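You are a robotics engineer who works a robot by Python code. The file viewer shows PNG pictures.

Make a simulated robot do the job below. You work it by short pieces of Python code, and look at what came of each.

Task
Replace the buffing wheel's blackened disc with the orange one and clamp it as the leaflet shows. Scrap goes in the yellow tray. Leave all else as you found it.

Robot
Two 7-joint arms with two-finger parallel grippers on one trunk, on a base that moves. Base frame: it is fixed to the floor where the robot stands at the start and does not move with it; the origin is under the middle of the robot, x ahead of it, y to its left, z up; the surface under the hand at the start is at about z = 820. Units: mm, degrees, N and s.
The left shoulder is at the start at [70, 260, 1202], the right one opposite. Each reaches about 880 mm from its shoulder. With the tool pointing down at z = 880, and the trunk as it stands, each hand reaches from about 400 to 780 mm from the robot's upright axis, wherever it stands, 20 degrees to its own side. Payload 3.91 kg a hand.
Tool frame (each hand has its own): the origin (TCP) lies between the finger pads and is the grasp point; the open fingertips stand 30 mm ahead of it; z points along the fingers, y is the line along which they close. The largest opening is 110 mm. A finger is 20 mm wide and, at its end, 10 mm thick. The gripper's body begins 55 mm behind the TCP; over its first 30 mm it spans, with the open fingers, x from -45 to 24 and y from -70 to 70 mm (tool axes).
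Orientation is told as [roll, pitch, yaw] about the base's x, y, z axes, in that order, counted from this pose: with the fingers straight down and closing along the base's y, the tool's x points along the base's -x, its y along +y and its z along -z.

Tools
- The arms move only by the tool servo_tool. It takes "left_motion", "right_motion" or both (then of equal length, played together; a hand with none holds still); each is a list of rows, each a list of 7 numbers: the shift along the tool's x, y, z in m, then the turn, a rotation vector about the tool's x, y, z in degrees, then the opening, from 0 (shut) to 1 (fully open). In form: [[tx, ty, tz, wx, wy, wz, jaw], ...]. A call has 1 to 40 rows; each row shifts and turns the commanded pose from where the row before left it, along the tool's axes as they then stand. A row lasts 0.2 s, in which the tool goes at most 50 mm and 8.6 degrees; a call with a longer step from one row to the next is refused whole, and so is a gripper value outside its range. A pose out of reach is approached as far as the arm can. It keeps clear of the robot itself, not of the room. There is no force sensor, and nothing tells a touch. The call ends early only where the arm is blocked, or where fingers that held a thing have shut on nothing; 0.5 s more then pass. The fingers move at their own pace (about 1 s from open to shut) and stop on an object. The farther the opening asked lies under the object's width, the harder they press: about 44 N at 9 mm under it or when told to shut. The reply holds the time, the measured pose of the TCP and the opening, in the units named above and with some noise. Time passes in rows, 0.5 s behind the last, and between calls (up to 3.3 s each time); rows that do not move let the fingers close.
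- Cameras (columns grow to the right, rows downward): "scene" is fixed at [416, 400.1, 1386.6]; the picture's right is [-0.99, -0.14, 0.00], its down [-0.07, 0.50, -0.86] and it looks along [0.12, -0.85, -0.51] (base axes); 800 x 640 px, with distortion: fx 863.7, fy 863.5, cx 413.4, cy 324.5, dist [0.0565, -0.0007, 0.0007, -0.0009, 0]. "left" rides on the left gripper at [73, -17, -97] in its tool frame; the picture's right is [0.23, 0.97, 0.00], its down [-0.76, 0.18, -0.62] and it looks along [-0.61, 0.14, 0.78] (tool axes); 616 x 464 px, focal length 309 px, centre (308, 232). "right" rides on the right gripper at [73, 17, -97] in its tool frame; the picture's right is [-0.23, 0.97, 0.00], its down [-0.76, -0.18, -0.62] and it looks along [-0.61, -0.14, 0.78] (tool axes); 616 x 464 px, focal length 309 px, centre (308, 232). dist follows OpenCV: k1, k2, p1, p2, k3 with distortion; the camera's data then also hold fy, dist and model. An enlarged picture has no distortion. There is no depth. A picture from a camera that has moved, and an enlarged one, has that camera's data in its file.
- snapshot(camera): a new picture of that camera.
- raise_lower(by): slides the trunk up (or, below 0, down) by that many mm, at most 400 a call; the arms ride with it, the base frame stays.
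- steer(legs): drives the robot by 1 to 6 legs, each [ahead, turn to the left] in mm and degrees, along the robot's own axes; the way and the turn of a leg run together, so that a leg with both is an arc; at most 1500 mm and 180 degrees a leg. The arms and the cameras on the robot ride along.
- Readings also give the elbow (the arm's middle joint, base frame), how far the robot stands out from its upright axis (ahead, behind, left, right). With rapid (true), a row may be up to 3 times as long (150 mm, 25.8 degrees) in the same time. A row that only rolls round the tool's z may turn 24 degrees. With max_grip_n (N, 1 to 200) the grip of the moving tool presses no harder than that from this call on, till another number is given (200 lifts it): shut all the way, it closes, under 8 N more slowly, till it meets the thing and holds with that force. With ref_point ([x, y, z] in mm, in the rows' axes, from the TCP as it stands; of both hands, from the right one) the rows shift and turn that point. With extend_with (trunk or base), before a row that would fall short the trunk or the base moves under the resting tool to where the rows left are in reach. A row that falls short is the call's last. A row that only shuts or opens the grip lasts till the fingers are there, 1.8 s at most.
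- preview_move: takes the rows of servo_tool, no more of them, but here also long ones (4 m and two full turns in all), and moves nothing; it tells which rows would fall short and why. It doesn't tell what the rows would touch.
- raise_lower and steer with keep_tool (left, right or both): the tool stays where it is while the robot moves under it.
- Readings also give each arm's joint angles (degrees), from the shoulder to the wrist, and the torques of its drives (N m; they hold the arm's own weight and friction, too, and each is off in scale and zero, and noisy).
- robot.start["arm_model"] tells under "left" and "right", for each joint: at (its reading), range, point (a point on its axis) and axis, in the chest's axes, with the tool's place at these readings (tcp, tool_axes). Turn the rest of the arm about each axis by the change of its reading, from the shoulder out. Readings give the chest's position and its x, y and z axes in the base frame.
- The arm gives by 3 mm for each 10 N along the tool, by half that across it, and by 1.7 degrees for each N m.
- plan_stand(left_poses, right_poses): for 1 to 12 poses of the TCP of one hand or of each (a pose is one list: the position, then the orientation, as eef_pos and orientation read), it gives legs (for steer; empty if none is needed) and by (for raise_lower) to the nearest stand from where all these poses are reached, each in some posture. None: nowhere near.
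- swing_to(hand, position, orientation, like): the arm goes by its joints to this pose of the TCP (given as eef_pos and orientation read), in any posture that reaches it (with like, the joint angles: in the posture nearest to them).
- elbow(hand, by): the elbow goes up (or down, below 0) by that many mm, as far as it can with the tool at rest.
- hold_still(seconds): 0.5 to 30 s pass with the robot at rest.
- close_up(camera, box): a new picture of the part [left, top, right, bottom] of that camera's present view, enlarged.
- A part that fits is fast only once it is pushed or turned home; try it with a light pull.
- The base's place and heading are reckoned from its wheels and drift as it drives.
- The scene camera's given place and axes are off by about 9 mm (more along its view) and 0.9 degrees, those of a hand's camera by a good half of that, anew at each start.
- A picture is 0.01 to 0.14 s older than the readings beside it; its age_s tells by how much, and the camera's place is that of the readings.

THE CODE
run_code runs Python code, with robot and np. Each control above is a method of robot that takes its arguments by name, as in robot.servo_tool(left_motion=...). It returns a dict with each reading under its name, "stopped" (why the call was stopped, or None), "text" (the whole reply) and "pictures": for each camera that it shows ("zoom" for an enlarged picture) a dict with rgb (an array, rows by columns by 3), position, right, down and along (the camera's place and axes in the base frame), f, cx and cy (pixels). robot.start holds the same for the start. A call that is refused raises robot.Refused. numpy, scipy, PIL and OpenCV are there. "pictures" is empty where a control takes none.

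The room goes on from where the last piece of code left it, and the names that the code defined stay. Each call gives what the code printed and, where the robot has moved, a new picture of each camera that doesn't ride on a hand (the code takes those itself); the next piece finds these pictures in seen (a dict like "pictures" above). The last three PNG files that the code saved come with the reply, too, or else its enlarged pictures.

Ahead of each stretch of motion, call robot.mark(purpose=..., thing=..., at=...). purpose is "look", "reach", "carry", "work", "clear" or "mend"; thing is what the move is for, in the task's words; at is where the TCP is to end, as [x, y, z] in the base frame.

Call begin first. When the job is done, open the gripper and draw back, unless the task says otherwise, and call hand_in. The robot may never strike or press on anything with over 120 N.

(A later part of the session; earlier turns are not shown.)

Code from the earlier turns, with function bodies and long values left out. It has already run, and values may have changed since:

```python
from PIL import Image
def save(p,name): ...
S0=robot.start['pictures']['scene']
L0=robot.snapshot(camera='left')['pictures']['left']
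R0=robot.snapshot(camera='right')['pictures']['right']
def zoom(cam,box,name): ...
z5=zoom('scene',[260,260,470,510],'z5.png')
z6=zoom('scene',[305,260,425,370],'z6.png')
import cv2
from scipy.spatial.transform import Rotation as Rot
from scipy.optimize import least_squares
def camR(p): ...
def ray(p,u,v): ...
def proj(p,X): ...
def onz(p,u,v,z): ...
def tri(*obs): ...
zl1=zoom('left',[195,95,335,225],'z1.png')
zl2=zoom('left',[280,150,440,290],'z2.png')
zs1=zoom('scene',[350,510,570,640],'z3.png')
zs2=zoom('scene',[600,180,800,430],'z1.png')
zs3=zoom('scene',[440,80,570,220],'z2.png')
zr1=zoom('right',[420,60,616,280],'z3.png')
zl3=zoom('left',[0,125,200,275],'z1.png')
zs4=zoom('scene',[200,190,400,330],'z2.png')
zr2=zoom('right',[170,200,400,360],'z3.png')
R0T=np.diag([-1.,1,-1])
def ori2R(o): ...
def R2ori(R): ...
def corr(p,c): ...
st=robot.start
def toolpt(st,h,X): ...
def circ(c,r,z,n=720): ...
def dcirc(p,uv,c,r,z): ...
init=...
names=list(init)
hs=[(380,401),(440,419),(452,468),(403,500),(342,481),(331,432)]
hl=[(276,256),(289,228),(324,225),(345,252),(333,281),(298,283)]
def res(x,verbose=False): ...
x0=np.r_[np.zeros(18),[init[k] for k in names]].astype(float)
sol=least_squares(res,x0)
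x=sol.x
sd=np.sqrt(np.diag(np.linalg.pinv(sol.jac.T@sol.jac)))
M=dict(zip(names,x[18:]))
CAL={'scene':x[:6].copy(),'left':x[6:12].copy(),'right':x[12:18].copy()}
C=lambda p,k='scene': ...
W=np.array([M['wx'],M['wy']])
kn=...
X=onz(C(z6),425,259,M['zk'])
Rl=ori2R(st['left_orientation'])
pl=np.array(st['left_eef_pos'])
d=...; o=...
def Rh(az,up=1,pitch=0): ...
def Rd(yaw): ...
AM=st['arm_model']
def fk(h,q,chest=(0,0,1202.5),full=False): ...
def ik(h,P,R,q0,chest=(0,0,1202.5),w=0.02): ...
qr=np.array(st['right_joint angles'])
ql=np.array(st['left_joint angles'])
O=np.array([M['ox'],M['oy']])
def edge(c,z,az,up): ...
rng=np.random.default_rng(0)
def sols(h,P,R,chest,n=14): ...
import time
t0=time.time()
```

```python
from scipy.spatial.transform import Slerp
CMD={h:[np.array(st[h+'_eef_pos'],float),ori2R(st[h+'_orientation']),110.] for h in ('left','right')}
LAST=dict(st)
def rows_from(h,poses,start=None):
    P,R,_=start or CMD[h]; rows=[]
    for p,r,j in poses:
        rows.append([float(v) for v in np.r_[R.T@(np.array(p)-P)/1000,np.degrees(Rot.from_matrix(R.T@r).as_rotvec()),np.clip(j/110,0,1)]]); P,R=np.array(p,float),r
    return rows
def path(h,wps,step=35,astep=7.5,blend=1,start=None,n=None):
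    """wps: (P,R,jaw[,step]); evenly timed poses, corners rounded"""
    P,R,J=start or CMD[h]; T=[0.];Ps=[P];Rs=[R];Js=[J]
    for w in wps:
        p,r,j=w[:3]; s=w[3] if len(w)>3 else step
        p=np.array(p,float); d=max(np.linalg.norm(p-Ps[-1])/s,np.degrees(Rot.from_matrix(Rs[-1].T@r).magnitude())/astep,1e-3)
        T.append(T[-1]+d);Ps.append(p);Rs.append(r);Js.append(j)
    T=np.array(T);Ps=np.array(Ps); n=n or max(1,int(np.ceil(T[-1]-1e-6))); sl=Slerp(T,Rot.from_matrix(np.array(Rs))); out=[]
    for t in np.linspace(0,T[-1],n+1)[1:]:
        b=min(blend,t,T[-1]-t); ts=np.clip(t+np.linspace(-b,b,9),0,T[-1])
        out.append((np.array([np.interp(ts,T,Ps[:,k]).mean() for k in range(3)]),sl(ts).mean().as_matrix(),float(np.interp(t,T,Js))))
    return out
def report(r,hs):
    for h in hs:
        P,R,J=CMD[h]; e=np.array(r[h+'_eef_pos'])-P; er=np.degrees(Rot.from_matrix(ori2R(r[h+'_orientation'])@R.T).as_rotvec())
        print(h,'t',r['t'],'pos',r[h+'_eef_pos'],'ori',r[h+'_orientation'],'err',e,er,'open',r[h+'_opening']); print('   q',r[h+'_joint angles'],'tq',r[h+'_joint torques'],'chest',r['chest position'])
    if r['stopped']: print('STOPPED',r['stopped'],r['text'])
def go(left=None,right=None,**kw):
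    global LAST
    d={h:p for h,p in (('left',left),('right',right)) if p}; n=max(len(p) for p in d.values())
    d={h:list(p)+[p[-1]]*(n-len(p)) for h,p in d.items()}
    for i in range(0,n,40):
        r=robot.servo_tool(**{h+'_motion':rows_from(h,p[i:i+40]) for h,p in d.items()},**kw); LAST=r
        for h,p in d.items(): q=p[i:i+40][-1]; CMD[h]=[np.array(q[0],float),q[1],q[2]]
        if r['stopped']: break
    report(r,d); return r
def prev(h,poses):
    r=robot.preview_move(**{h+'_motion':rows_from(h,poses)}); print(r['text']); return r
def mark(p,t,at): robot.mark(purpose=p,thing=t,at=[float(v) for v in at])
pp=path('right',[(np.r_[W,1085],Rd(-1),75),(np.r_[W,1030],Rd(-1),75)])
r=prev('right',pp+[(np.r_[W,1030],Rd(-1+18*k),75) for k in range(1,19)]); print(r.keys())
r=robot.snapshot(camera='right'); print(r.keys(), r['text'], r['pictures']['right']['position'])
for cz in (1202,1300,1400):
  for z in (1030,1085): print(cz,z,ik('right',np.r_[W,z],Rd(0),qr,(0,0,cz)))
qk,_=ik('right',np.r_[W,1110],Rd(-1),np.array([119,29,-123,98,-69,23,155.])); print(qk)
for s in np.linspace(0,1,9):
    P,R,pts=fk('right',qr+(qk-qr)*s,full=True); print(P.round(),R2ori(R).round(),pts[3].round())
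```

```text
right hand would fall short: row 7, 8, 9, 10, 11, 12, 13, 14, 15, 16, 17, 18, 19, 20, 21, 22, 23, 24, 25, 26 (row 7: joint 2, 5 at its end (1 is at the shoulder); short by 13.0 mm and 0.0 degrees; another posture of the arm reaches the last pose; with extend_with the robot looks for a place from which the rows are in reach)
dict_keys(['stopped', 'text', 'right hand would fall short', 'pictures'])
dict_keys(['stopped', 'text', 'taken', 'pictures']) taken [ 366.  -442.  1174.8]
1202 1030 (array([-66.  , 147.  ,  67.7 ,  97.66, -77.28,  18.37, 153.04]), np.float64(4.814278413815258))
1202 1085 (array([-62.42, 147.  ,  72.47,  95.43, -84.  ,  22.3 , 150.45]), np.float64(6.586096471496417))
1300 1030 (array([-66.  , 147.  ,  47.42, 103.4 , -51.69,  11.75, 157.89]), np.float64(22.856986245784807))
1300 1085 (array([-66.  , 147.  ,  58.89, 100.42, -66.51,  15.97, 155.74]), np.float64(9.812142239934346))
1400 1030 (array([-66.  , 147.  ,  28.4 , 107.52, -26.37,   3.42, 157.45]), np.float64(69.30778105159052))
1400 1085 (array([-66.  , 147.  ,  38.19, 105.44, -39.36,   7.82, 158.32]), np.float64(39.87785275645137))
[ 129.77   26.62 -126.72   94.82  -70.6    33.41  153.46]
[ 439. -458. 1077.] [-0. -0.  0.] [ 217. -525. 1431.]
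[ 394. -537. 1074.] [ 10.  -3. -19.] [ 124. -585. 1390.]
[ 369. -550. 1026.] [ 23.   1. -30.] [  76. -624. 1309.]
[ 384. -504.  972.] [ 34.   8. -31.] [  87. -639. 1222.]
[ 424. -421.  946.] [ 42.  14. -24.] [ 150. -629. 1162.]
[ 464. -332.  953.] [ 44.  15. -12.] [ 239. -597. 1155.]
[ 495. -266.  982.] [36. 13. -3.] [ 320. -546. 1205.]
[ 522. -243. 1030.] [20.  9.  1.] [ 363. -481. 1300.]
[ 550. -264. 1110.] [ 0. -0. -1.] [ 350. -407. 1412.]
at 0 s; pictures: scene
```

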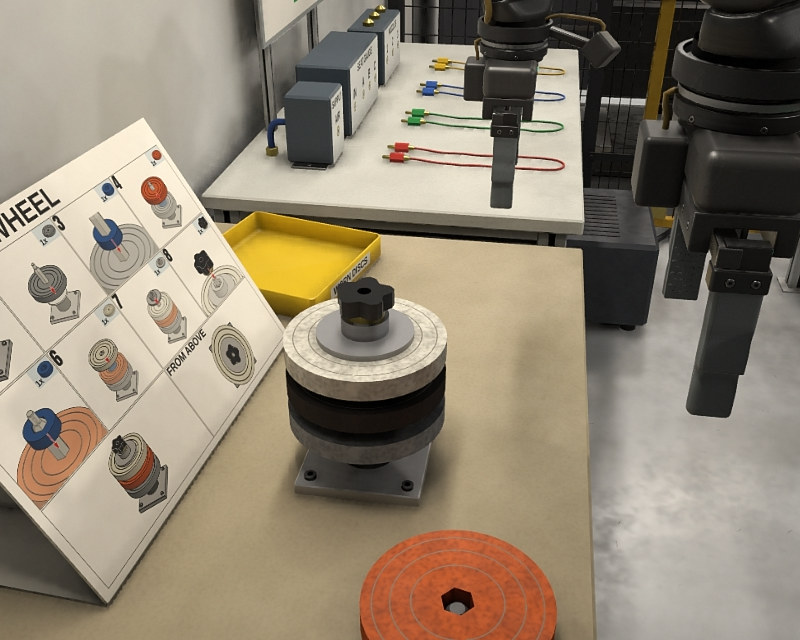

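```python
def swing(h,P,R,like):
    global LAST
    r=robot.swing_to(hand=h,position=[float(v) for v in P],orientation=[float(v) for v in R2ori(R)],like=[float(v) for v in like]); LAST=r
    CMD[h]=[np.array(P,float),R,CMD[h][2]]; report(r,[h]); return r
mark('reach','clamping knob',np.r_[W,1110])
go(right=path('right',[([470,-420,1125],Rd(0),76)]))
r=swing('right',np.r_[W,1110],Rd(-1),qk); print(r['text'])
PICS={}
def snap(cam,key,box=None,f=None):
    r=robot.snapshot(camera=cam) if box is None else robot.close_up(camera=cam,box=[int(round(b)) for b in box])
    p=r['pictures'][cam if box is None else 'zoom']; p=dict(p); p['cam']=cam; p['cmd']={h:[np.copy(v) for v in CMD[h]] for h in CMD}; p['last']={k:v for k,v in LAST.items() if k not in('pictures','text')}
    PICS[key]=p
    if f: save(p,f)
    return p
def look(cam,key,X,half,f=None):
    p=robot.snapshot(camera=cam)['pictures'][cam]; q=corr(p,CAL[cam]); u,v=proj(q,X)[0]; H,Wd=p['rgb'].shape[:2]
    s=max(half*p['f']/((np.array(X)-q['position'])@q['along']),H/12); s=min(s,H/2); sx=s*Wd/H
    u=np.clip(u,sx,Wd-sx); v=np.clip(v,s,H-s)
    return snap(cam,key,[u-sx,v-s,u+sx,v+s],f)
snap('right','r1',None,'z1.png'); look('right','r1z',np.r_[W,1000],50,'z2.png')
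```

```text
right t 1.0 pos [470.2, -420.6, 1124.1] ori [0.1, 0.0, -0.1] err [ 0.2 -0.6 -0.9] [ 0.1 -0.  -0.1] open 76.3
   q [-30.1, 138.1, 28.8, 107.4, -65.2, 34.5, 140.0] tq [13.09, 10.67, 6.63, -4.5, 0.0, -0.03, 0.07] chest [-0.0, -0.5, 1203.0]
right t 7.0 pos [550.7, -264.3, 1109.4] ori [0.1, 0.1, -1.0] err [ 0.74  0.03 -0.6 ] [ 0.1  0.1 -0. ] open 76.3
   q [128.8, 27.1, -124.8, 94.3, -72.6, 32.8, 152.7] tq [18.65, -2.79, 7.16, -4.8, -0.1, 0.02, -0.03] chest [0.3, -0.1, 1202.2]
t: 7.0
left_eef_pos: [314.3, -40.1, 1152.2]
left_orientation: [0.1, 0.0, 0.0]
left_opening: 109.8
left_joint angles: [132.0, -3.5, -87.2, 115.6, -68.5, 36.9, -142.5]
left_joint torques: [13.54, 5.73, 5.57, -3.96, 0.03, 0.03, 0.03]
left_elbow: [348.6, 204.4, 1454.7]
right_eef_pos: [550.7, -264.3, 1109.4]
right_orientation: [0.1, 0.1, -1.0]
right_opening: 76.3
right_joint angles: [128.8, 27.1, -124.8, 94.3, -72.6, 32.8, 152.7]
right_joint torques: [18.65, -2.79, 7.16, -4.8, -0.1, 0.02, -0.03]
right_elbow: [353.4, -408.0, 1409.1]
trunk travel left (down, up): [-712.0, 228.0]
robot x, y, heading: [1.2, -0.4, -0.1]
stands out: [603.0, 284.0, 323.0, 491.0]
chest position: [0.3, -0.1, 1202.2]
chest axes: [[1.0, 0.0, -0.0003], [0.0, 1.0, 0.0001], [0.0003, -0.0001, 1.0]]
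at 7 s; pictures: scene, z1.png, z2.png
```

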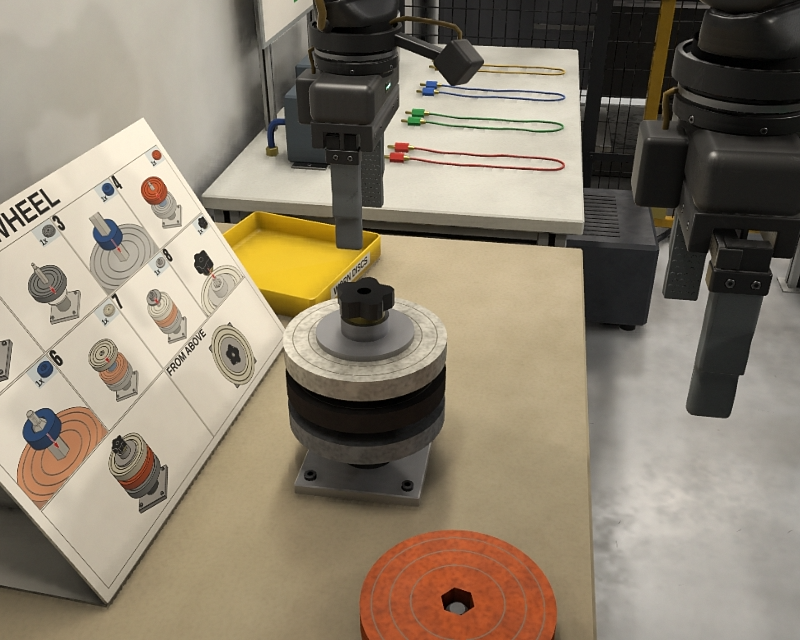

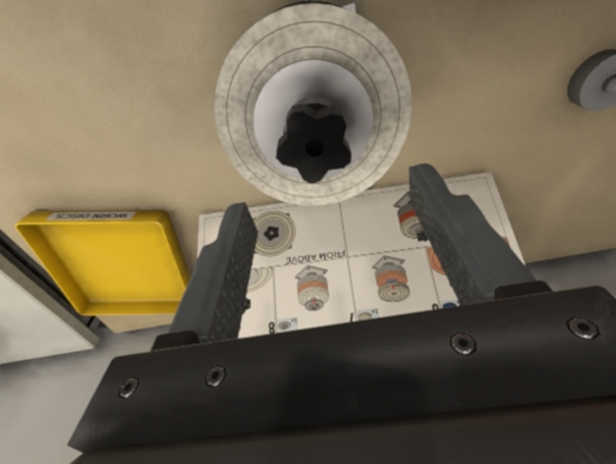

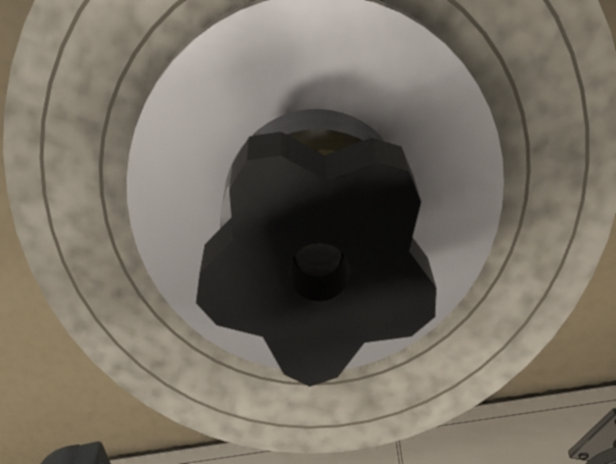

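```python
look('scene','s1f',np.r_[W,1125],60,'z1.png')
snap('right','r1f',[215,140,465,260],'z2.png')
snap('right','r1w',[200,0,430,215])
def tile(keys,name,gain=1):
    ims=[np.clip(255*(np.asarray(PICS[k]['rgb'])/255.)**(1/gain),0,255).astype(np.uint8) for k in keys]
    ims=[cv2.resize(i,(308,232),interpolation=cv2.INTER_AREA) for i in ims]
    Image.fromarray(np.vstack([np.hstack(ims[i:i+4]) for i in range(0,len(ims),4)])).save(name)
ks=[]
for cam,uvs in (('right',[(128,388),(216,377),(462,343),(583,328)]),('left',[(74,312),(202,328),(459,361),(549,373)])):
    for i,(u,v) in enumerate(uvs):
        u=min(u,564); snap(cam,f'{cam}scr{i}',[u-52,v-39,u+52,v+39]); ks.append(f'{cam}scr{i}')
tile(ks,'z3.png',1.8)
```

```text
at 7 s; pictures: z1.png, z2.png, z3.png
```

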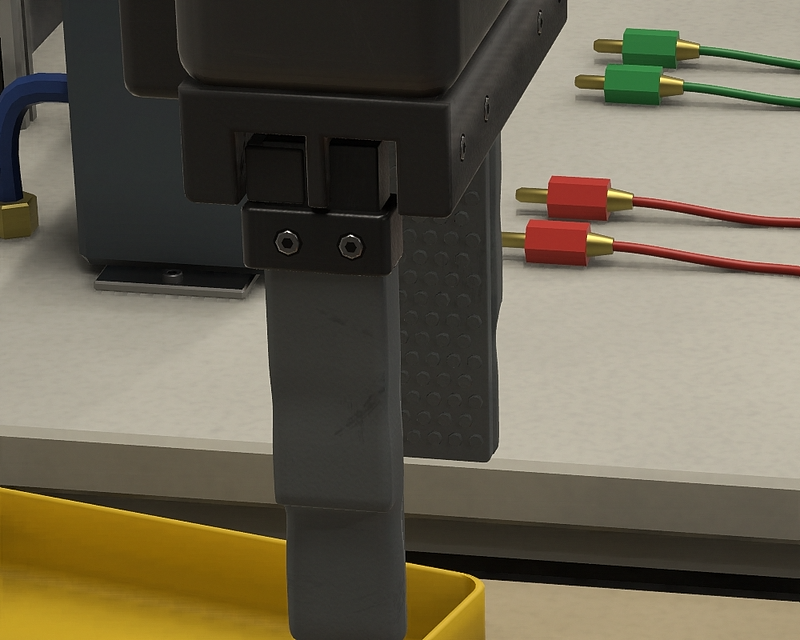

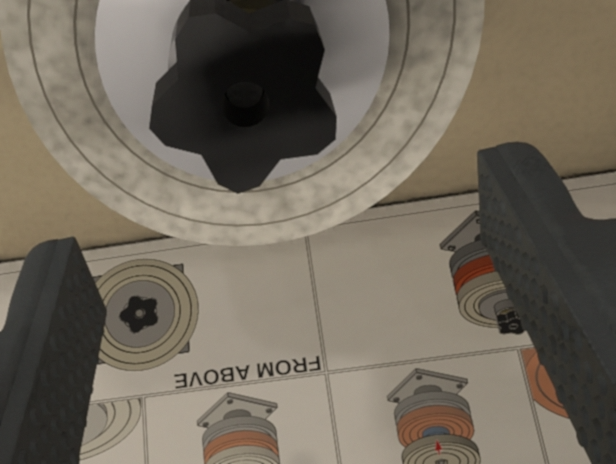

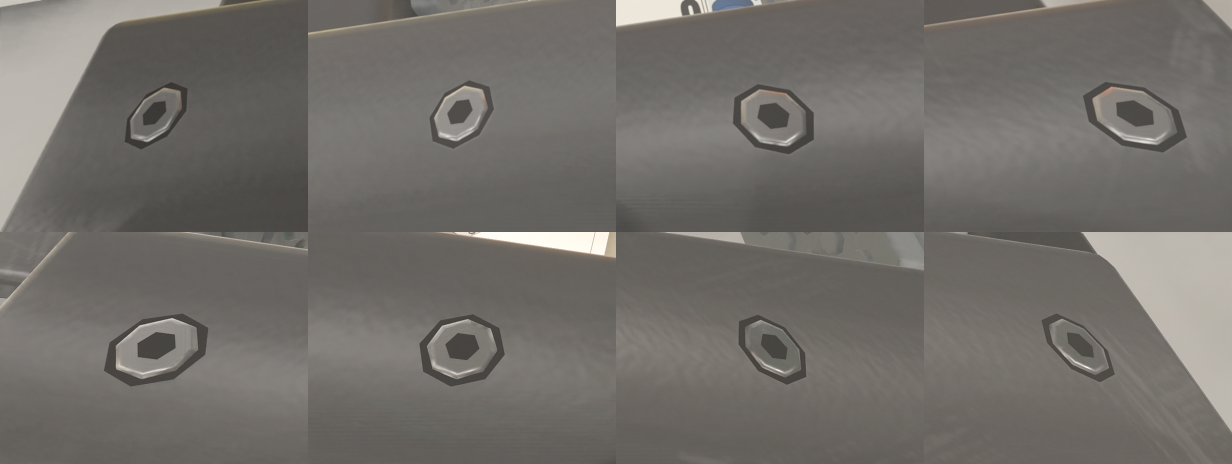

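```python
def tpose(l,h): return np.array(l[h+'_eef_pos'],float),ori2R(l[h+'_orientation'])
for p,l,h in ((R0,st,'right'),(PICS['r1'],LAST,'right'),(PICS['r1z'],LAST,'right'),(L0,st,'left'),(PICS['leftscr0'],LAST,'left')):
    P,R=tpose(l,h); print(h,R.T@(p['position']-P),np.round((camR(p)@R).ravel(),4).tolist())
for k,p,cam in (('S0',S0,'scene'),('L0',L0,'left'),('R0',R0,'right'),('z5',z5,'scene'),('z6',z6,'scene'),('zs1',zs1,'scene'),('zs2',zs2,'scene'),('zs3',zs3,'scene'),('zs4',zs4,'scene'),('zl1',zl1,'left'),('zl2',zl2,'left'),('zl3',zl3,'left'),('zr1',zr1,'right'),('zr2',zr2,'right')):
    p=dict(p); p['cam']=cam; p['last']=st; PICS[k]=p
OBS=[]  # (kind,key,uvs,fn(m,p),sigma)
def addp(k,uvs,fn,s=1.5): OBS.append(('p',k,np.atleast_2d(np.array(uvs,float)),fn,s))
def addc(k,uvs,fn,s=1.5): OBS.append(('c',k,np.atleast_2d(np.array(uvs,float)),fn,s))
def TP(p,h,X): P,R=tpose(p['last'],h); return P+np.array(X,float)@R.T
def wpt(m,i,j,h,z):
    a=np.radians(m['pa']); return [m['wx']+m[h]*(i*np.cos(a)-j*np.sin(a)),m['wy']+m[h]*(i*np.sin(a)+j*np.cos(a)),m[z]]
for k,uv,i,j,h,z,s in [('zl3',(282,106),-1,-1,'bh','zb',2),('zr1',(282,122),-1,-1,'bh','zb',2),('zs1',(209,26),-1,1,'bh','zb',2),('z5',(508,574),-1,1,'bh','zb',2),('z5',(259,547),1,1,'bh','zb',2),('zl3',(253,77),-1,-1,'ph','zp',3),('zr1',(251,99),-1,-1,'ph','zp',3),('zr1',(505,43),-1,1,'ph','zp',3),('zs1',(251,80),-1,1,'ph','zp',3),('zs1',(251,110),-1,1,'ph','zt',3),('z5',(219,577),1,1,'ph','zp',3)]:
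    addp(k,uv,lambda m,p,a=(i,j,h,z):wpt(m,*a),s)
def ring(cx,cy,r,angs,z): t=np.radians(np.array(angs,float)); return np.c_[cx+r*np.cos(t),cy+r*np.sin(t),np.full(len(t),z)]
oh=lambda m,p: ring(m['ox'],m['oy'],m['hr'],m['oa']-75-60*np.arange(6),m['oz'])
addp('zs1',hs,oh); addp('zl1',hl,oh)
oc=lambda m,p:((m['ox'],m['oy']),m['R'],m['oz'])
addc('zs1',[(380,193),(35,465),(750,490)],oc); addc('zl1',[(297,54),(112,215),(325,416),(506,255)],oc)
def wc(r,z,dz=None): return lambda m,p:((m['wx'],m['wy']),m[r],m[z]-(m[dz] if dz else 0))
addc('z5',[(190,200),(610,198),(400,312),(480,98),(320,99)],wc('R','zw')); addc('zl3',[(29,310),(150,231)],wc('R','zw')); addc('zr1',[(600,137),(385,261)],wc('R','zw'),2)
addc('z5',[(400,361)],wc('R','zw','th')); addc('z5',[(400,444)],wc('R','zbl','th')); addc('z5',[(400,523)],wc('R','zg','th'))
addc('z6',[(113,415),(688,410),(400,560)],wc('fr','zf'),3); addc('z6',[(400,477),(260,405),(541,405)],wc('hubr','zf'),3); addc('z6',[(400,388)],wc('hubr','zh'),3)
kt=lambda ii:(lambda m,p: ring(m['wx'],m['wy'],m['kr'],m['ka']+72*np.array(ii),m['zk']))
addp('z6',[(262,241),(470,259),(570,167),(430,98),(246,138)],kt([0,1,2,3,4]),2.5)
addp('r1z',[(436,315),(420,201),(196,302),(310,386)],kt([0,1,3,4]),1.5)
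addc('r1z',[(126,190),(504,175),(250,360)],wc('fr','zf')); addc('r1z',[(3,140),(310,453)],wc('R','zw'))
def fs(h): return lambda m,p: TP(p,h,[[-m['sx'],m['sy']+(p['last'][h+'_opening']-110)/2,m['sz']],[m['sx'],m['sy']+(p['last'][h+'_opening']-110)/2,m['sz']]])
addp('zs2',[(558,264),(623,269)],fs('left'),2); addp('zs3',[(373,237),(427,240)],fs('right'),2); addp('s1f',[(287,243),(351,246)],fs('right'),2)
def bs(h,i): return lambda m,p: TP(p,h,[m['bx'],[-m['b2'],-m['b1'],m['b1'],m['b2']][i],m['bz']])
for cam,uvs in (('right',[(154,113.5),(460-308,112),(772.5-616,116),(1135-924,113)]),('left',[(156.5,346-232),(462-308,347-232),(774-616,347-232),(1080-924,346-232)])):
    for i,uv in enumerate(uvs): addp(f'{cam}scr{i}',np.array(uv)*2+.5,bs(cam,i),8)
addp('s1f',(463,147),bs('right',3),2); addp('s1f',(487,109),bs('right',2),2); addp('s1f',(540,22),bs('right',1),2)
def ft(h,sy): return lambda m,p: TP(p,h,[m['tx'],sy*(p['last'][h+'_opening']/2+m['ty']),m['tz']])
addp('r1f',(74,237),ft('right',-1),2); addp('r1f',(478,151),ft('right',1),2); addp('zr2',(113,41),ft('right',-1),2); addp('zr1',(261,208),ft('right',1),2)
addp('zl3',(574,68),ft('left',-1),2); addp('zl2',(528,156),ft('left',1),2)
addp('zs2',(433,306),lambda m,p:TP(p,'left',[0,-55,m['tz']]),4); addp('s1f',(489,461),lambda m,p:TP(p,'right',[m['tx'],-38,m['tz']]),5)
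addp('zs4',(450,477),lambda m,p:[m['t1x'],m['t1y'],m['t1z']],3); addp('zr2',(375,203),lambda m,p:[m['t1x'],m['t1y'],m['t1z']],3)
M.pop('zkb',None); M.update(kr=27,ka=53,bx=24,b1=25,b2=47,bz=-62,tx=9.5,ty=0,tz=30,t1x=667,t1y=-510,t1z=860)
PRI=dict(zt=(820,4),tz=(30,0.7),tx=(9.5,.7),ty=(0,.7),bx=(24,1),R=(75,.3))
def rays(p,uv):
    if p.get('dist') is not None: return np.array([ray(p,*u)[1] for u in uv])
    return np.c_[(uv[:,0]-p['cx'])/p['f'],(uv[:,1]-p['cy'])/p['f'],np.ones(len(uv))]@camR(p)
def onzs(p,uv,z):
    uv=np.atleast_2d(np.array(uv,float)); d=rays(p,uv); return p['position']+d*((z-p['position'][2])/d[:,2])[:,None]
def dcs(p,uv,c,r,z):
    X=onzs(p,uv,z); a=np.degrees(np.arctan2(X[:,1]-c[1],X[:,0]-c[0])); A=proj(p,ring(*c,r,a,z)); t=proj(p,ring(*c,r,a+.05,z))-A; t/=np.linalg.norm(t,axis=1)[:,None]; d=uv-A
    return t[:,0]*d[:,1]-t[:,1]*d[:,0]
def BA(show=True):
    nm=list(M); cams=['scene','left','right']
    def f(x,parts=False):
        m=dict(zip(nm,x[18:])); cache={}; out=[]
        for kind,k,uv,fn,s in OBS:
            p=PICS[k]
            if k not in cache: i=cams.index(p['cam']); cache[k]=corr(p,x[6*i:6*i+6])
            out.append((proj(cache[k],fn(m,p))-uv).ravel()/s if kind=='p' else dcs(cache[k],uv,*fn(m,p))/s)
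        if parts: return out
        return np.r_[np.concatenate(out),x[:18]/np.r_[5,5,8,.55,.55,.55,[3,3,4,.3,.3,.3]*2],[(m[k]-v)/s for k,(v,s) in PRI.items()]]
    s=least_squares(f,np.r_[np.concatenate([CAL[c] for c in cams]),[M[k] for k in nm]],loss='soft_l1',f_scale=2); x=s.x
    sd=np.sqrt(np.diag(np.linalg.pinv(s.jac.T@s.jac)))
    for i,c in enumerate(cams): CAL[c]=x[6*i:6*i+6].copy()
    M.update(zip(nm,x[18:])); print(CAL); print('; '.join(f'{k} {v:.1f}±{e:.1f}' for k,v,e in zip(nm,x[18:],sd[18:])))
    print([(o[1],r.round(1).tolist()) for o,r in zip(OBS,f(x,True)) if np.abs(r).max()>1.8])
BA()
def CP(k): return corr(PICS[k],CAL[PICS[k]['cam']])
```

```text
right [ 72.7   15.97 -98.47] [-0.2261, 0.9741, 0.0008, -0.7618, -0.1764, -0.6233, -0.607, -0.1416, 0.782]
right [ 73.17  16.4  -99.04] [-0.2266, 0.974, 0.0016, -0.7619, -0.1762, -0.6233, -0.6069, -0.1425, 0.7819]
right [ 73.17  16.4  -99.04] [-0.2266, 0.974, 0.0016, -0.7619, -0.1762, -0.6233, -0.6069, -0.1425, 0.7819]
left [ 75.2  -15.83 -97.73] [0.2297, 0.9733, 0.0018, -0.7607, 0.1808, -0.6235, -0.6071, 0.1419, 0.7818]
left [ 75.1  -15.83 -97.73] [0.2297, 0.9733, 0.0015, -0.761, 0.1806, -0.6233, -0.6069, 0.142, 0.782]
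{'scene': array([ 5.62, -3.79,  7.96,  0.81, -0.08,  0.34]), 'left': array([-2.27, -0.39,  1.98, -0.03, -0.15, -0.22]), 'right': array([-9.54, -6.86, -2.14, -0.26, -0.23, -0.64])}
wx 550.1±0.4; wy -268.5±0.3; pa -0.5±0.3; bh 47.0±0.3; zb 835.5±1.2; ph 59.6±0.4; zp 830.3±1.3; zt 820.5±1.5; ox 441.6±0.5; oy -68.7±0.4; oz 860.8±1.3; oa 1.7±0.5; hr 13.4±0.1; R 74.9±0.2; zw 967.2±1.0; th 19.7±0.7; fr 45.0±0.2; zf 973.2±1.0; sx 5.5±0.1; sy 70.3±1.4; sz -48.0±1.0; zk 1013.3±0.9; zbl 932.2±1.4; zg 897.3±1.4; hubr 22.0±0.3; zh 989.3±1.1; kr 26.9±0.2; ka 52.8±0.4; bx 23.8±0.3; b1 25.1±0.3; b2 45.8±0.4; bz -63.9±0.8; tx 9.8±0.4; ty 0.7±0.3; tz 29.9±0.7; t1x 667.9±1.3; t1y -517.3±2.0; t1z 855.3±1.8
[('zl3', [-0.5, 2.4]), ('r1z', [0.1, 2.2, -4.9, -19.0, 0.7, -0.7, -0.2, 0.2])]
at 7 s; pictures: none, as the robot has not moved
```

```python
OBS[:]=[o for o in OBS if not(o[1]=='r1z' and o[0]=='p')]
addp('r1z',[(436,315),(196,302),(310,386)],kt([0,3,4]),1.5)
W=np.array([M['wx'],M['wy']])
def kpose(yaw,z,off=-1.9,j=None,c=None):
    R=Rd(yaw); return (np.r_[W if c is None else c,z]+off*R[:,1],R,j)
mark('reach','clamping knob',kpose(-1,1026)[0])
go(right=path('right',[kpose(-1,1026,j=68)],step=25))
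snap('right','r2',None,'z1.png'); look('right','r2z',np.r_[W,1005],45,'z2.png'); look('scene','s2',np.r_[W,1040],62,'z3.png')
```

```text
right t 8.5 pos [549.5, -272.0, 1026.4] ori [-0.2, 0.2, -0.9] err [-0.61 -1.62  0.4 ] [-0.2  0.2  0.1] open 66.8
   q [120.5, 29.2, -126.2, 97.9, -66.6, 23.5, 155.9] tq [19.11, -2.98, 7.87, -3.62, -0.08, 0.16, 0.05] chest [-0.1, 0.1, 1202.2]
at 9 s; pictures: scene, z1.png, z2.png, z3.png
```

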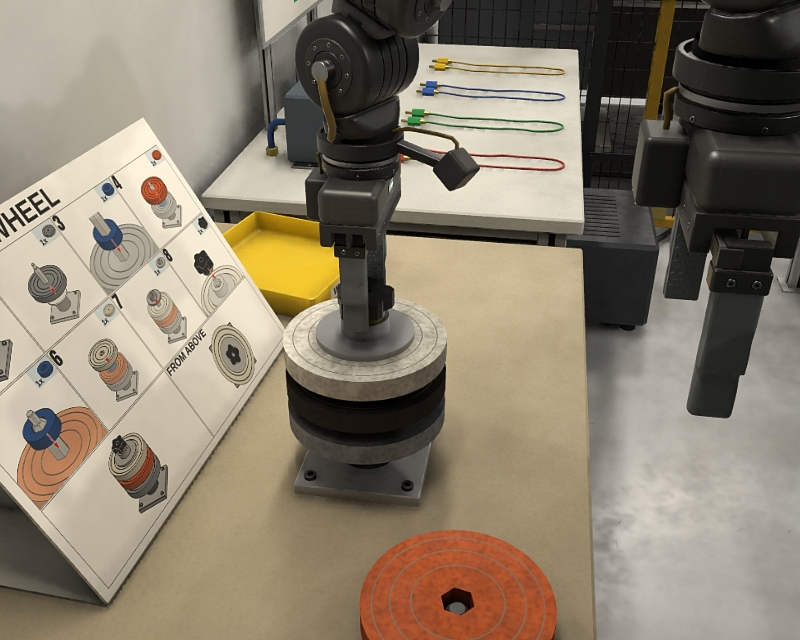

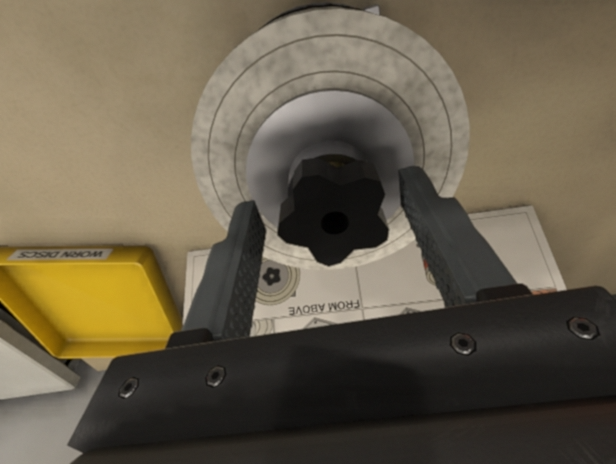

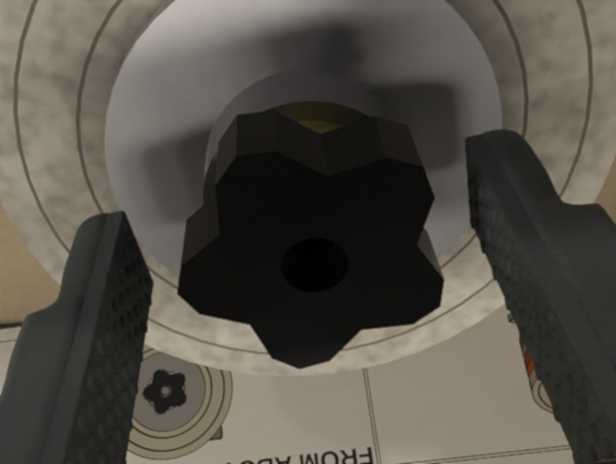

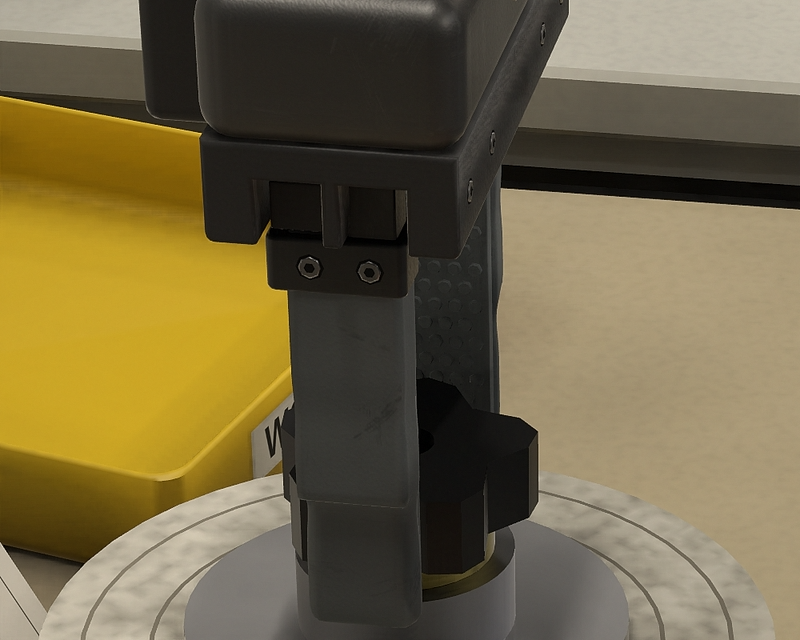

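```python
def orth(R): U,_,Vt=np.linalg.svd(R); return U@Vt
HE={}
for p,h in ((R0,'right'),(L0,'left')):
    P,R=tpose(st,h); HE[h]=(R.T@(p['position']-P),orth(camR(p)@R))
def cam2tool(p,h):
    R=orth(camR(p)).T@HE[h][1]; return p['position']-R@HE[h][0],R
def now(h): return cam2tool(robot.snapshot(camera=h)['pictures'][h],h)
def refresh():
    global LAST
    LAST=dict(LAST)
    for h in ('left','right'):
        P,R=now(h); LAST[h+'_eef_pos']=P; LAST[h+'_orientation']=R2ori(R)
for k in ('r2','r2z'): P,R=cam2tool(PICS[k],'right'); print(P,R2ori(R))
for i in range(3): P,R=now('right'); print(P,R2ori(R))
addp('r2z',[(441,305),(421,165),(217,186),(178,293),(301,368)],kt([0,1,2,3,4]),2)
addp('r2z',(315,264),lambda m,p:[m['wx'],m['wy'],m['zk']],2)
addc('r2z',[(104,150),(502,115)],wc('fr','zf'))
addp('r2z',(122,211),ft('right',-1),2); addp('r2z',(467,139),ft('right',1),2)
addp('s2',[(309,268),(370,272)],fs('right'),2); addp('s2',(471,191),bs('right',3),2); addp('s2',(493,143),bs('right',2),2); addp('s2',(543,34),bs('right',1),2)
BA()
prev('right',[kpose(-1+18*k,1026,j=0) for k in range(1,19)]);
```

```text
[ 551.29 -269.84 1026.77] [-0.02  0.13 -0.98]
[ 551.29 -269.84 1026.77] [-0.02  0.13 -0.98]
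[ 551.29 -269.84 1026.77] [-0.02  0.13 -0.98]
[ 551.29 -269.84 1026.77] [-0.02  0.13 -0.98]
[ 551.29 -269.84 1026.77] [-0.02  0.13 -0.98]
{'scene': array([ 7.29, -3.41, 11.44,  0.7 ,  0.01,  0.36]), 'left': array([-2.17, -1.12,  1.64,  0.21, -0.1 , -0.18]), 'right': array([-10.  ,  -7.97,  -2.68,   0.01,  -0.36,  -0.78])}
wx 549.5±0.4; wy -268.2±0.2; pa -0.3±0.3; bh 46.7±0.4; zb 837.8±1.2; ph 59.1±0.4; zp 832.6±1.3; zt 822.7±1.5; ox 441.3±0.4; oy -68.8±0.4; oz 863.9±1.2; oa 1.7±0.5; hr 13.3±0.1; R 74.5±0.2; zw 968.7±1.0; th 19.6±0.7; fr 44.7±0.2; zf 974.8±1.0; sx 5.5±0.1; sy 69.1±1.4; sz -47.6±1.0; zk 1014.9±0.9; zbl 934.0±1.3; zg 899.4±1.4; hubr 21.9±0.3; zh 990.7±1.1; kr 26.6±0.2; ka 53.9±0.3; bx 24.2±0.3; b1 25.3±0.2; b2 46.1±0.4; bz -63.7±0.9; tx 9.9±0.4; ty 0.8±0.3; tz 29.9±0.7; t1x 667.4±1.3; t1y -516.8±1.9; t1z 857.4±1.8
[('zl3', [-0.7, 2.2]), ('s1f', [-1.5, 0.6, -1.9, 1.1]), ('r2z', [-1.3, -1.3, 0.1, -1.2, 8.2, -16.6, -1.8, -1.0, -1.7, -1.1]), ('r2z', [-2.5, 1.4]), ('r2z', [-5.8, -2.2]), ('r2z', [-7.1, -3.7]), ('s2', [1.8, -0.5]), ('s2', [1.8, -0.8])]
every row is in reach
at 9 s; pictures: scene
```

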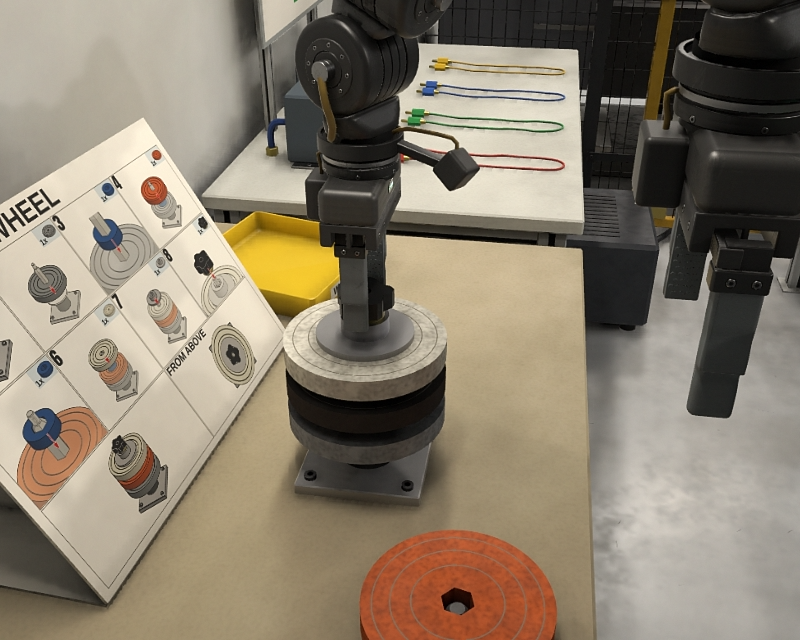

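```python
def setlast(keys,src,h):
    P,R=cam2tool(PICS[src],h)
    for k in keys: l=dict(PICS[k]['last']); l[h+'_eef_pos']=P; l[h+'_orientation']=R2ori(R); PICS[k]['last']=l
setlast(['r1','r1z','s1f','r1f','r1w']+[f'rightscr{i}' for i in range(4)],'r1f','right'); setlast(['r2','r2z','s2'],'r2z','right')
setlast([f'leftscr{i}' for i in range(4)],'leftscr0','left')
_snap=snap
def snap(cam,key,box=None,f=None): refresh(); return _snap(cam,key,box,f)
OBS[:]=[o for o in OBS if not(o[1]=='r2z' and len(o[2])==5)]
addp('r2z',[(441,305),(421,165),(178,293),(301,368)],kt([0,1,3,4]),2)
BA()
```

```text
{'scene': array([ 7.27, -4.7 ,  9.47,  0.83,  0.09,  0.09]), 'left': array([-2.11, -0.78,  2.58,  0.24, -0.09, -0.17]), 'right': array([-9.82, -7.5 , -2.27,  0.09, -0.49, -0.72])}
wx 550.7±0.4; wy -267.7±0.2; pa -0.9±0.3; bh 46.8±0.4; zb 837.4±1.1; ph 59.3±0.4; zp 832.2±1.2; zt 822.3±1.5; ox 443.0±0.4; oy -68.6±0.4; oz 862.1±1.2; oa 1.6±0.5; hr 13.4±0.1; R 74.8±0.2; zw 968.5±0.9; th 19.5±0.7; fr 44.8±0.2; zf 974.6±1.0; sx 5.5±0.2; sy 69.1±1.3; sz -47.5±1.0; zk 1014.6±0.9; zbl 933.7±1.3; zg 898.8±1.4; hubr 21.9±0.3; zh 990.6±1.0; kr 26.7±0.2; ka 53.5±0.3; bx 24.2±0.3; b1 24.9±0.2; b2 45.3±0.4; bz -63.8±0.8; tx 9.3±0.4; ty 0.7±0.3; tz 29.9±0.7; t1x 669.0±1.3; t1y -515.9±1.9; t1z 857.2±1.8
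[('s1f', [2.0, 0.6]), ('s1f', [1.8, 0.2]), ('r1z', [0.9, 1.8, 1.8, 0.8, 1.2, 0.5]), ('r2z', [-1.9, 0.9]), ('s2', [-2.3, -0.3, -2.7, -0.1])]
at 9 s; pictures: none, as the robot has not moved
```

```python
mark('work','clamping knob',kpose(35,1026.3)[0])
go(right=[kpose(-1,1026,j=0)]+[kpose(-1+9*k,1026+0.07*k,j=0) for k in range(1,5)])
snap('right','r3',None,'z1.png'); look('right','r3z',np.r_[W,1005],45,'z2.png'); look('scene','s3',np.r_[W,1000],62,'z3.png')
```

```text
right t 10.3 pos [551.2, -270.8, 1025.4] ori [0.1, 0.1, 35.2] err [-0.03 -0.76 -0.88] [0.02 0.14 0.2 ] open 49.1
   q [120.7, 28.9, -126.9, 97.8, -65.9, 23.6, 120.1] tq [18.8, -2.19, 7.88, -3.43, -0.02, -0.03, -0.01] chest [0.1, -0.2, 1202.6]
at 10 s; pictures: scene, z1.png, z2.png, z3.png
```

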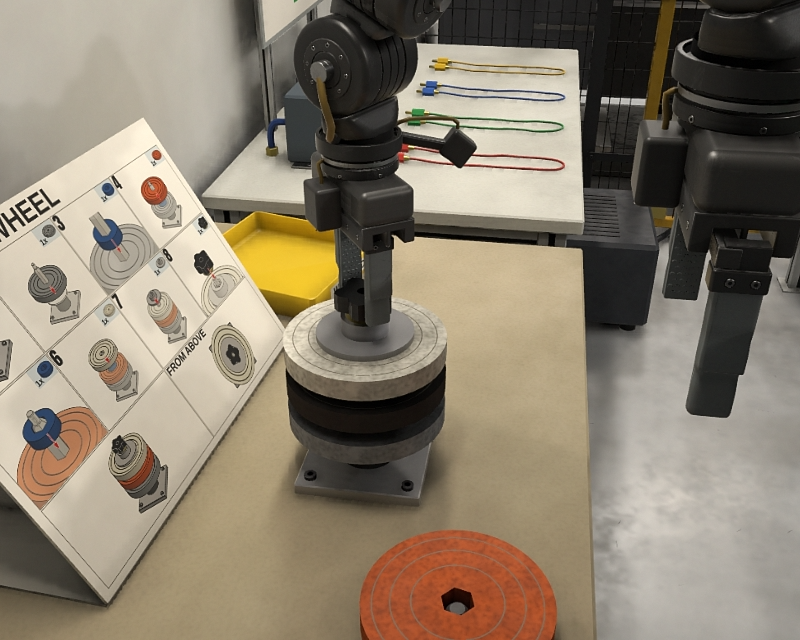

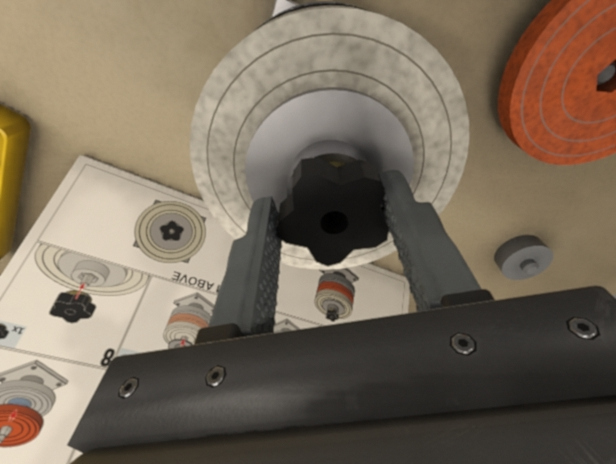

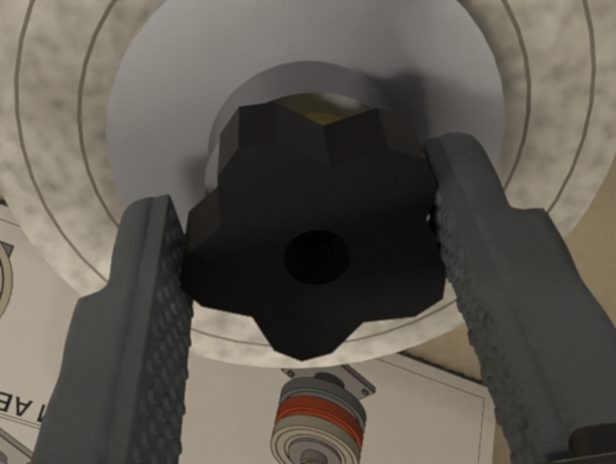

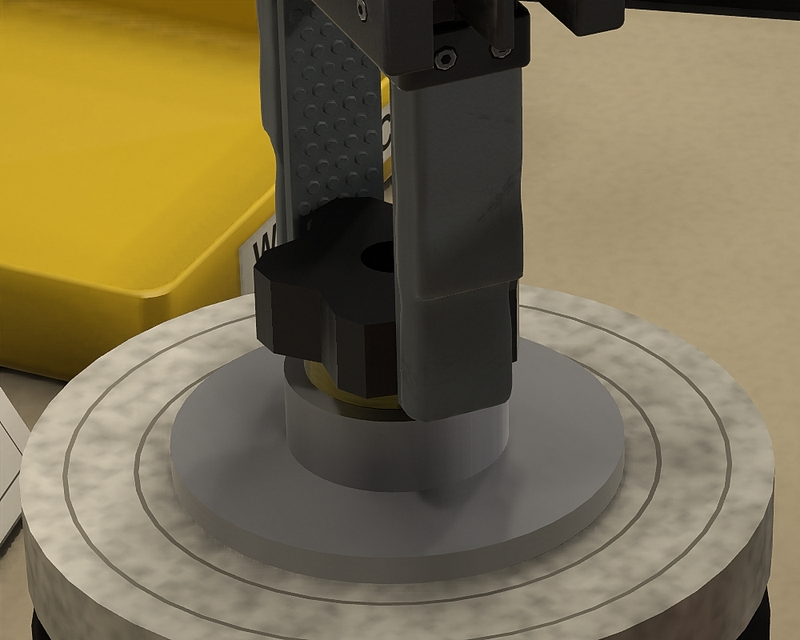

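```python
def polar(p,c,r,z,n=720):
    g=np.asarray(p['rgb']).astype(np.float32).mean(2); uv=proj(p,ring(c[0],c[1],r,np.arange(n)*360/n,z)).astype(np.float32)
    return cv2.remap(g,uv[None,:,0],uv[None,:,1],cv2.INTER_LINEAR)[0]
Wm=lambda:np.array([M['wx'],M['wy']])
def stackturn(p):
    from scipy.ndimage import gaussian_filter1d as gf
    c=0
    for r in (56,60,69,72):
        a=polar(CP('z5'),Wm(),r,M['zw']); b=polar(p,Wm(),r,M['zw']); a-=gf(a,15,mode='wrap'); b-=gf(b,15,mode='wrap'); a[360:]=0; a=np.clip(a,-20,20); b=np.clip(b,-20,20)
        c=c+np.array([a@np.roll(b,-s) for s in range(-100,101)])
    return (np.argmax(c)-100)/2
tn=stackturn(CP('s3')); print('stack turned',tn)
if abs(tn)<8:
    mark('work','clamping knob',kpose(179,1027.5)[0])
    try: go(right=[kpose(35+18*k,1026.3+0.15*k,j=0) for k in range(1,9)])
    except robot.Refused as e: print(e)
    print(now('right')[0]-CMD['right'][0])
    snap('right','r4',None,'z1.png'); look('right','r4z',np.r_[W,1005],45,'z2.png'); look('scene','s4',np.r_[W,1000],62,'z3.png')
```

```text
stack turned 0.0
right t 12.3 pos [551.4, -268.5, 1027.3] ori [0.0, 0.3, 179.2] err [ 1.23 -1.91 -0.2 ] [-0.  -0.3  0.2] open 49.1
   q [120.8, 28.8, -126.3, 98.4, -66.1, 23.3, -23.2] tq [19.47, -5.72, 7.97, -3.0, -0.28, 0.04, 0.22] chest [0.5, -1.0, 1201.5]
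[ 1.92 -0.98 -1.03]
at 12 s; pictures: scene, z1.png, z2.png, z3.png
```

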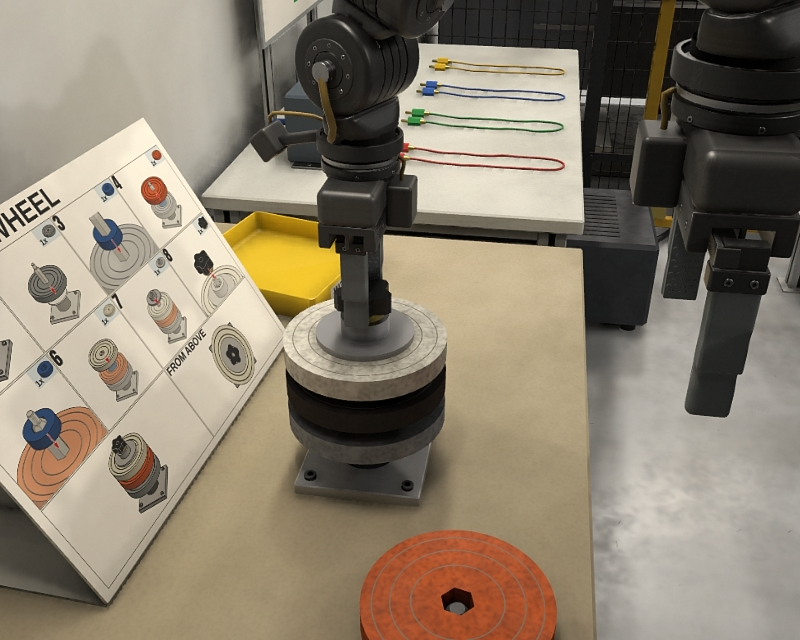

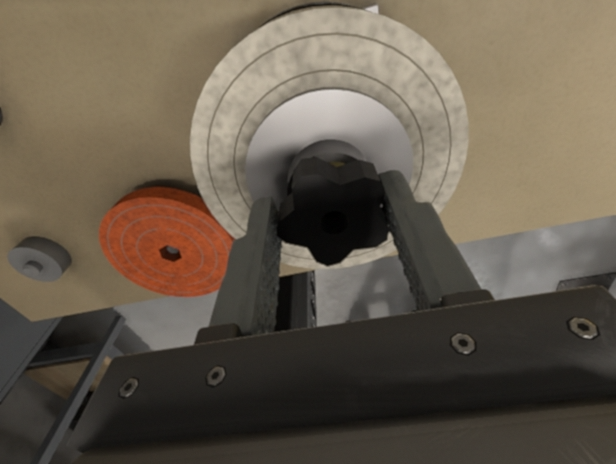

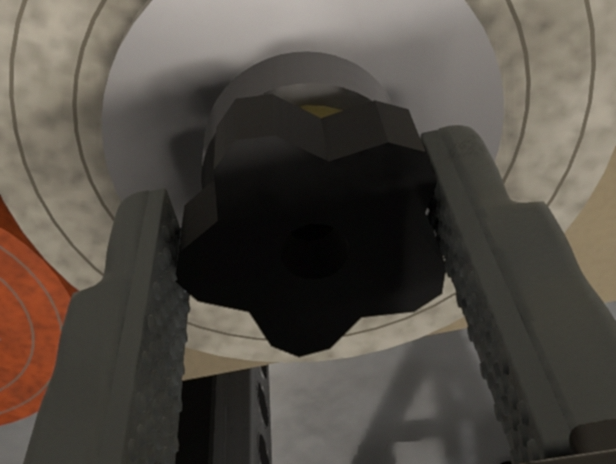

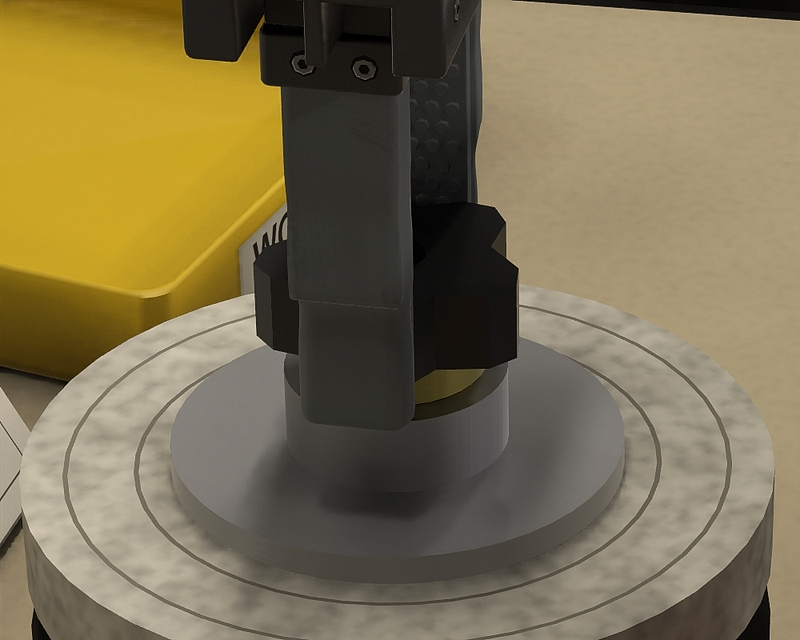

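```python
W0=W.copy(); W=np.array([550.9,-268.9])
mark('work','clamping knob',kpose(323,1030)[0])
go(right=[kpose(179+18*k,1027.5+2.5*k/8,off=-1.9+0.4*min(1,k/3),j=0,c=W0+(W-W0)*min(1,k/3)) for k in range(1,9)])
print(now('right')[0]-CMD['right'][0])
snap('right','r5',None,'z1.png'); look('right','r5z',np.r_[W,1005],45,'z2.png'); look('scene','s5',np.r_[W0,1000],62,'z3.png')
```

```text
right t 14.4 pos [550.0, -270.5, 1027.0] ori [0.1, 0.2, -36.8] err [ 0.  -0.4 -3. ] [0.2 0.1 0.2] open 49.1
   q [123.3, 27.8, -131.2, 99.0, -61.6, 25.2, -166.4] tq [22.11, -2.02, 9.33, -7.03, 0.37, -0.58, -0.12] chest [0.1, -0.8, 1201.6]
[-0.49  0.9  -2.03]
at 14 s; pictures: scene, z1.png, z2.png, z3.png
```

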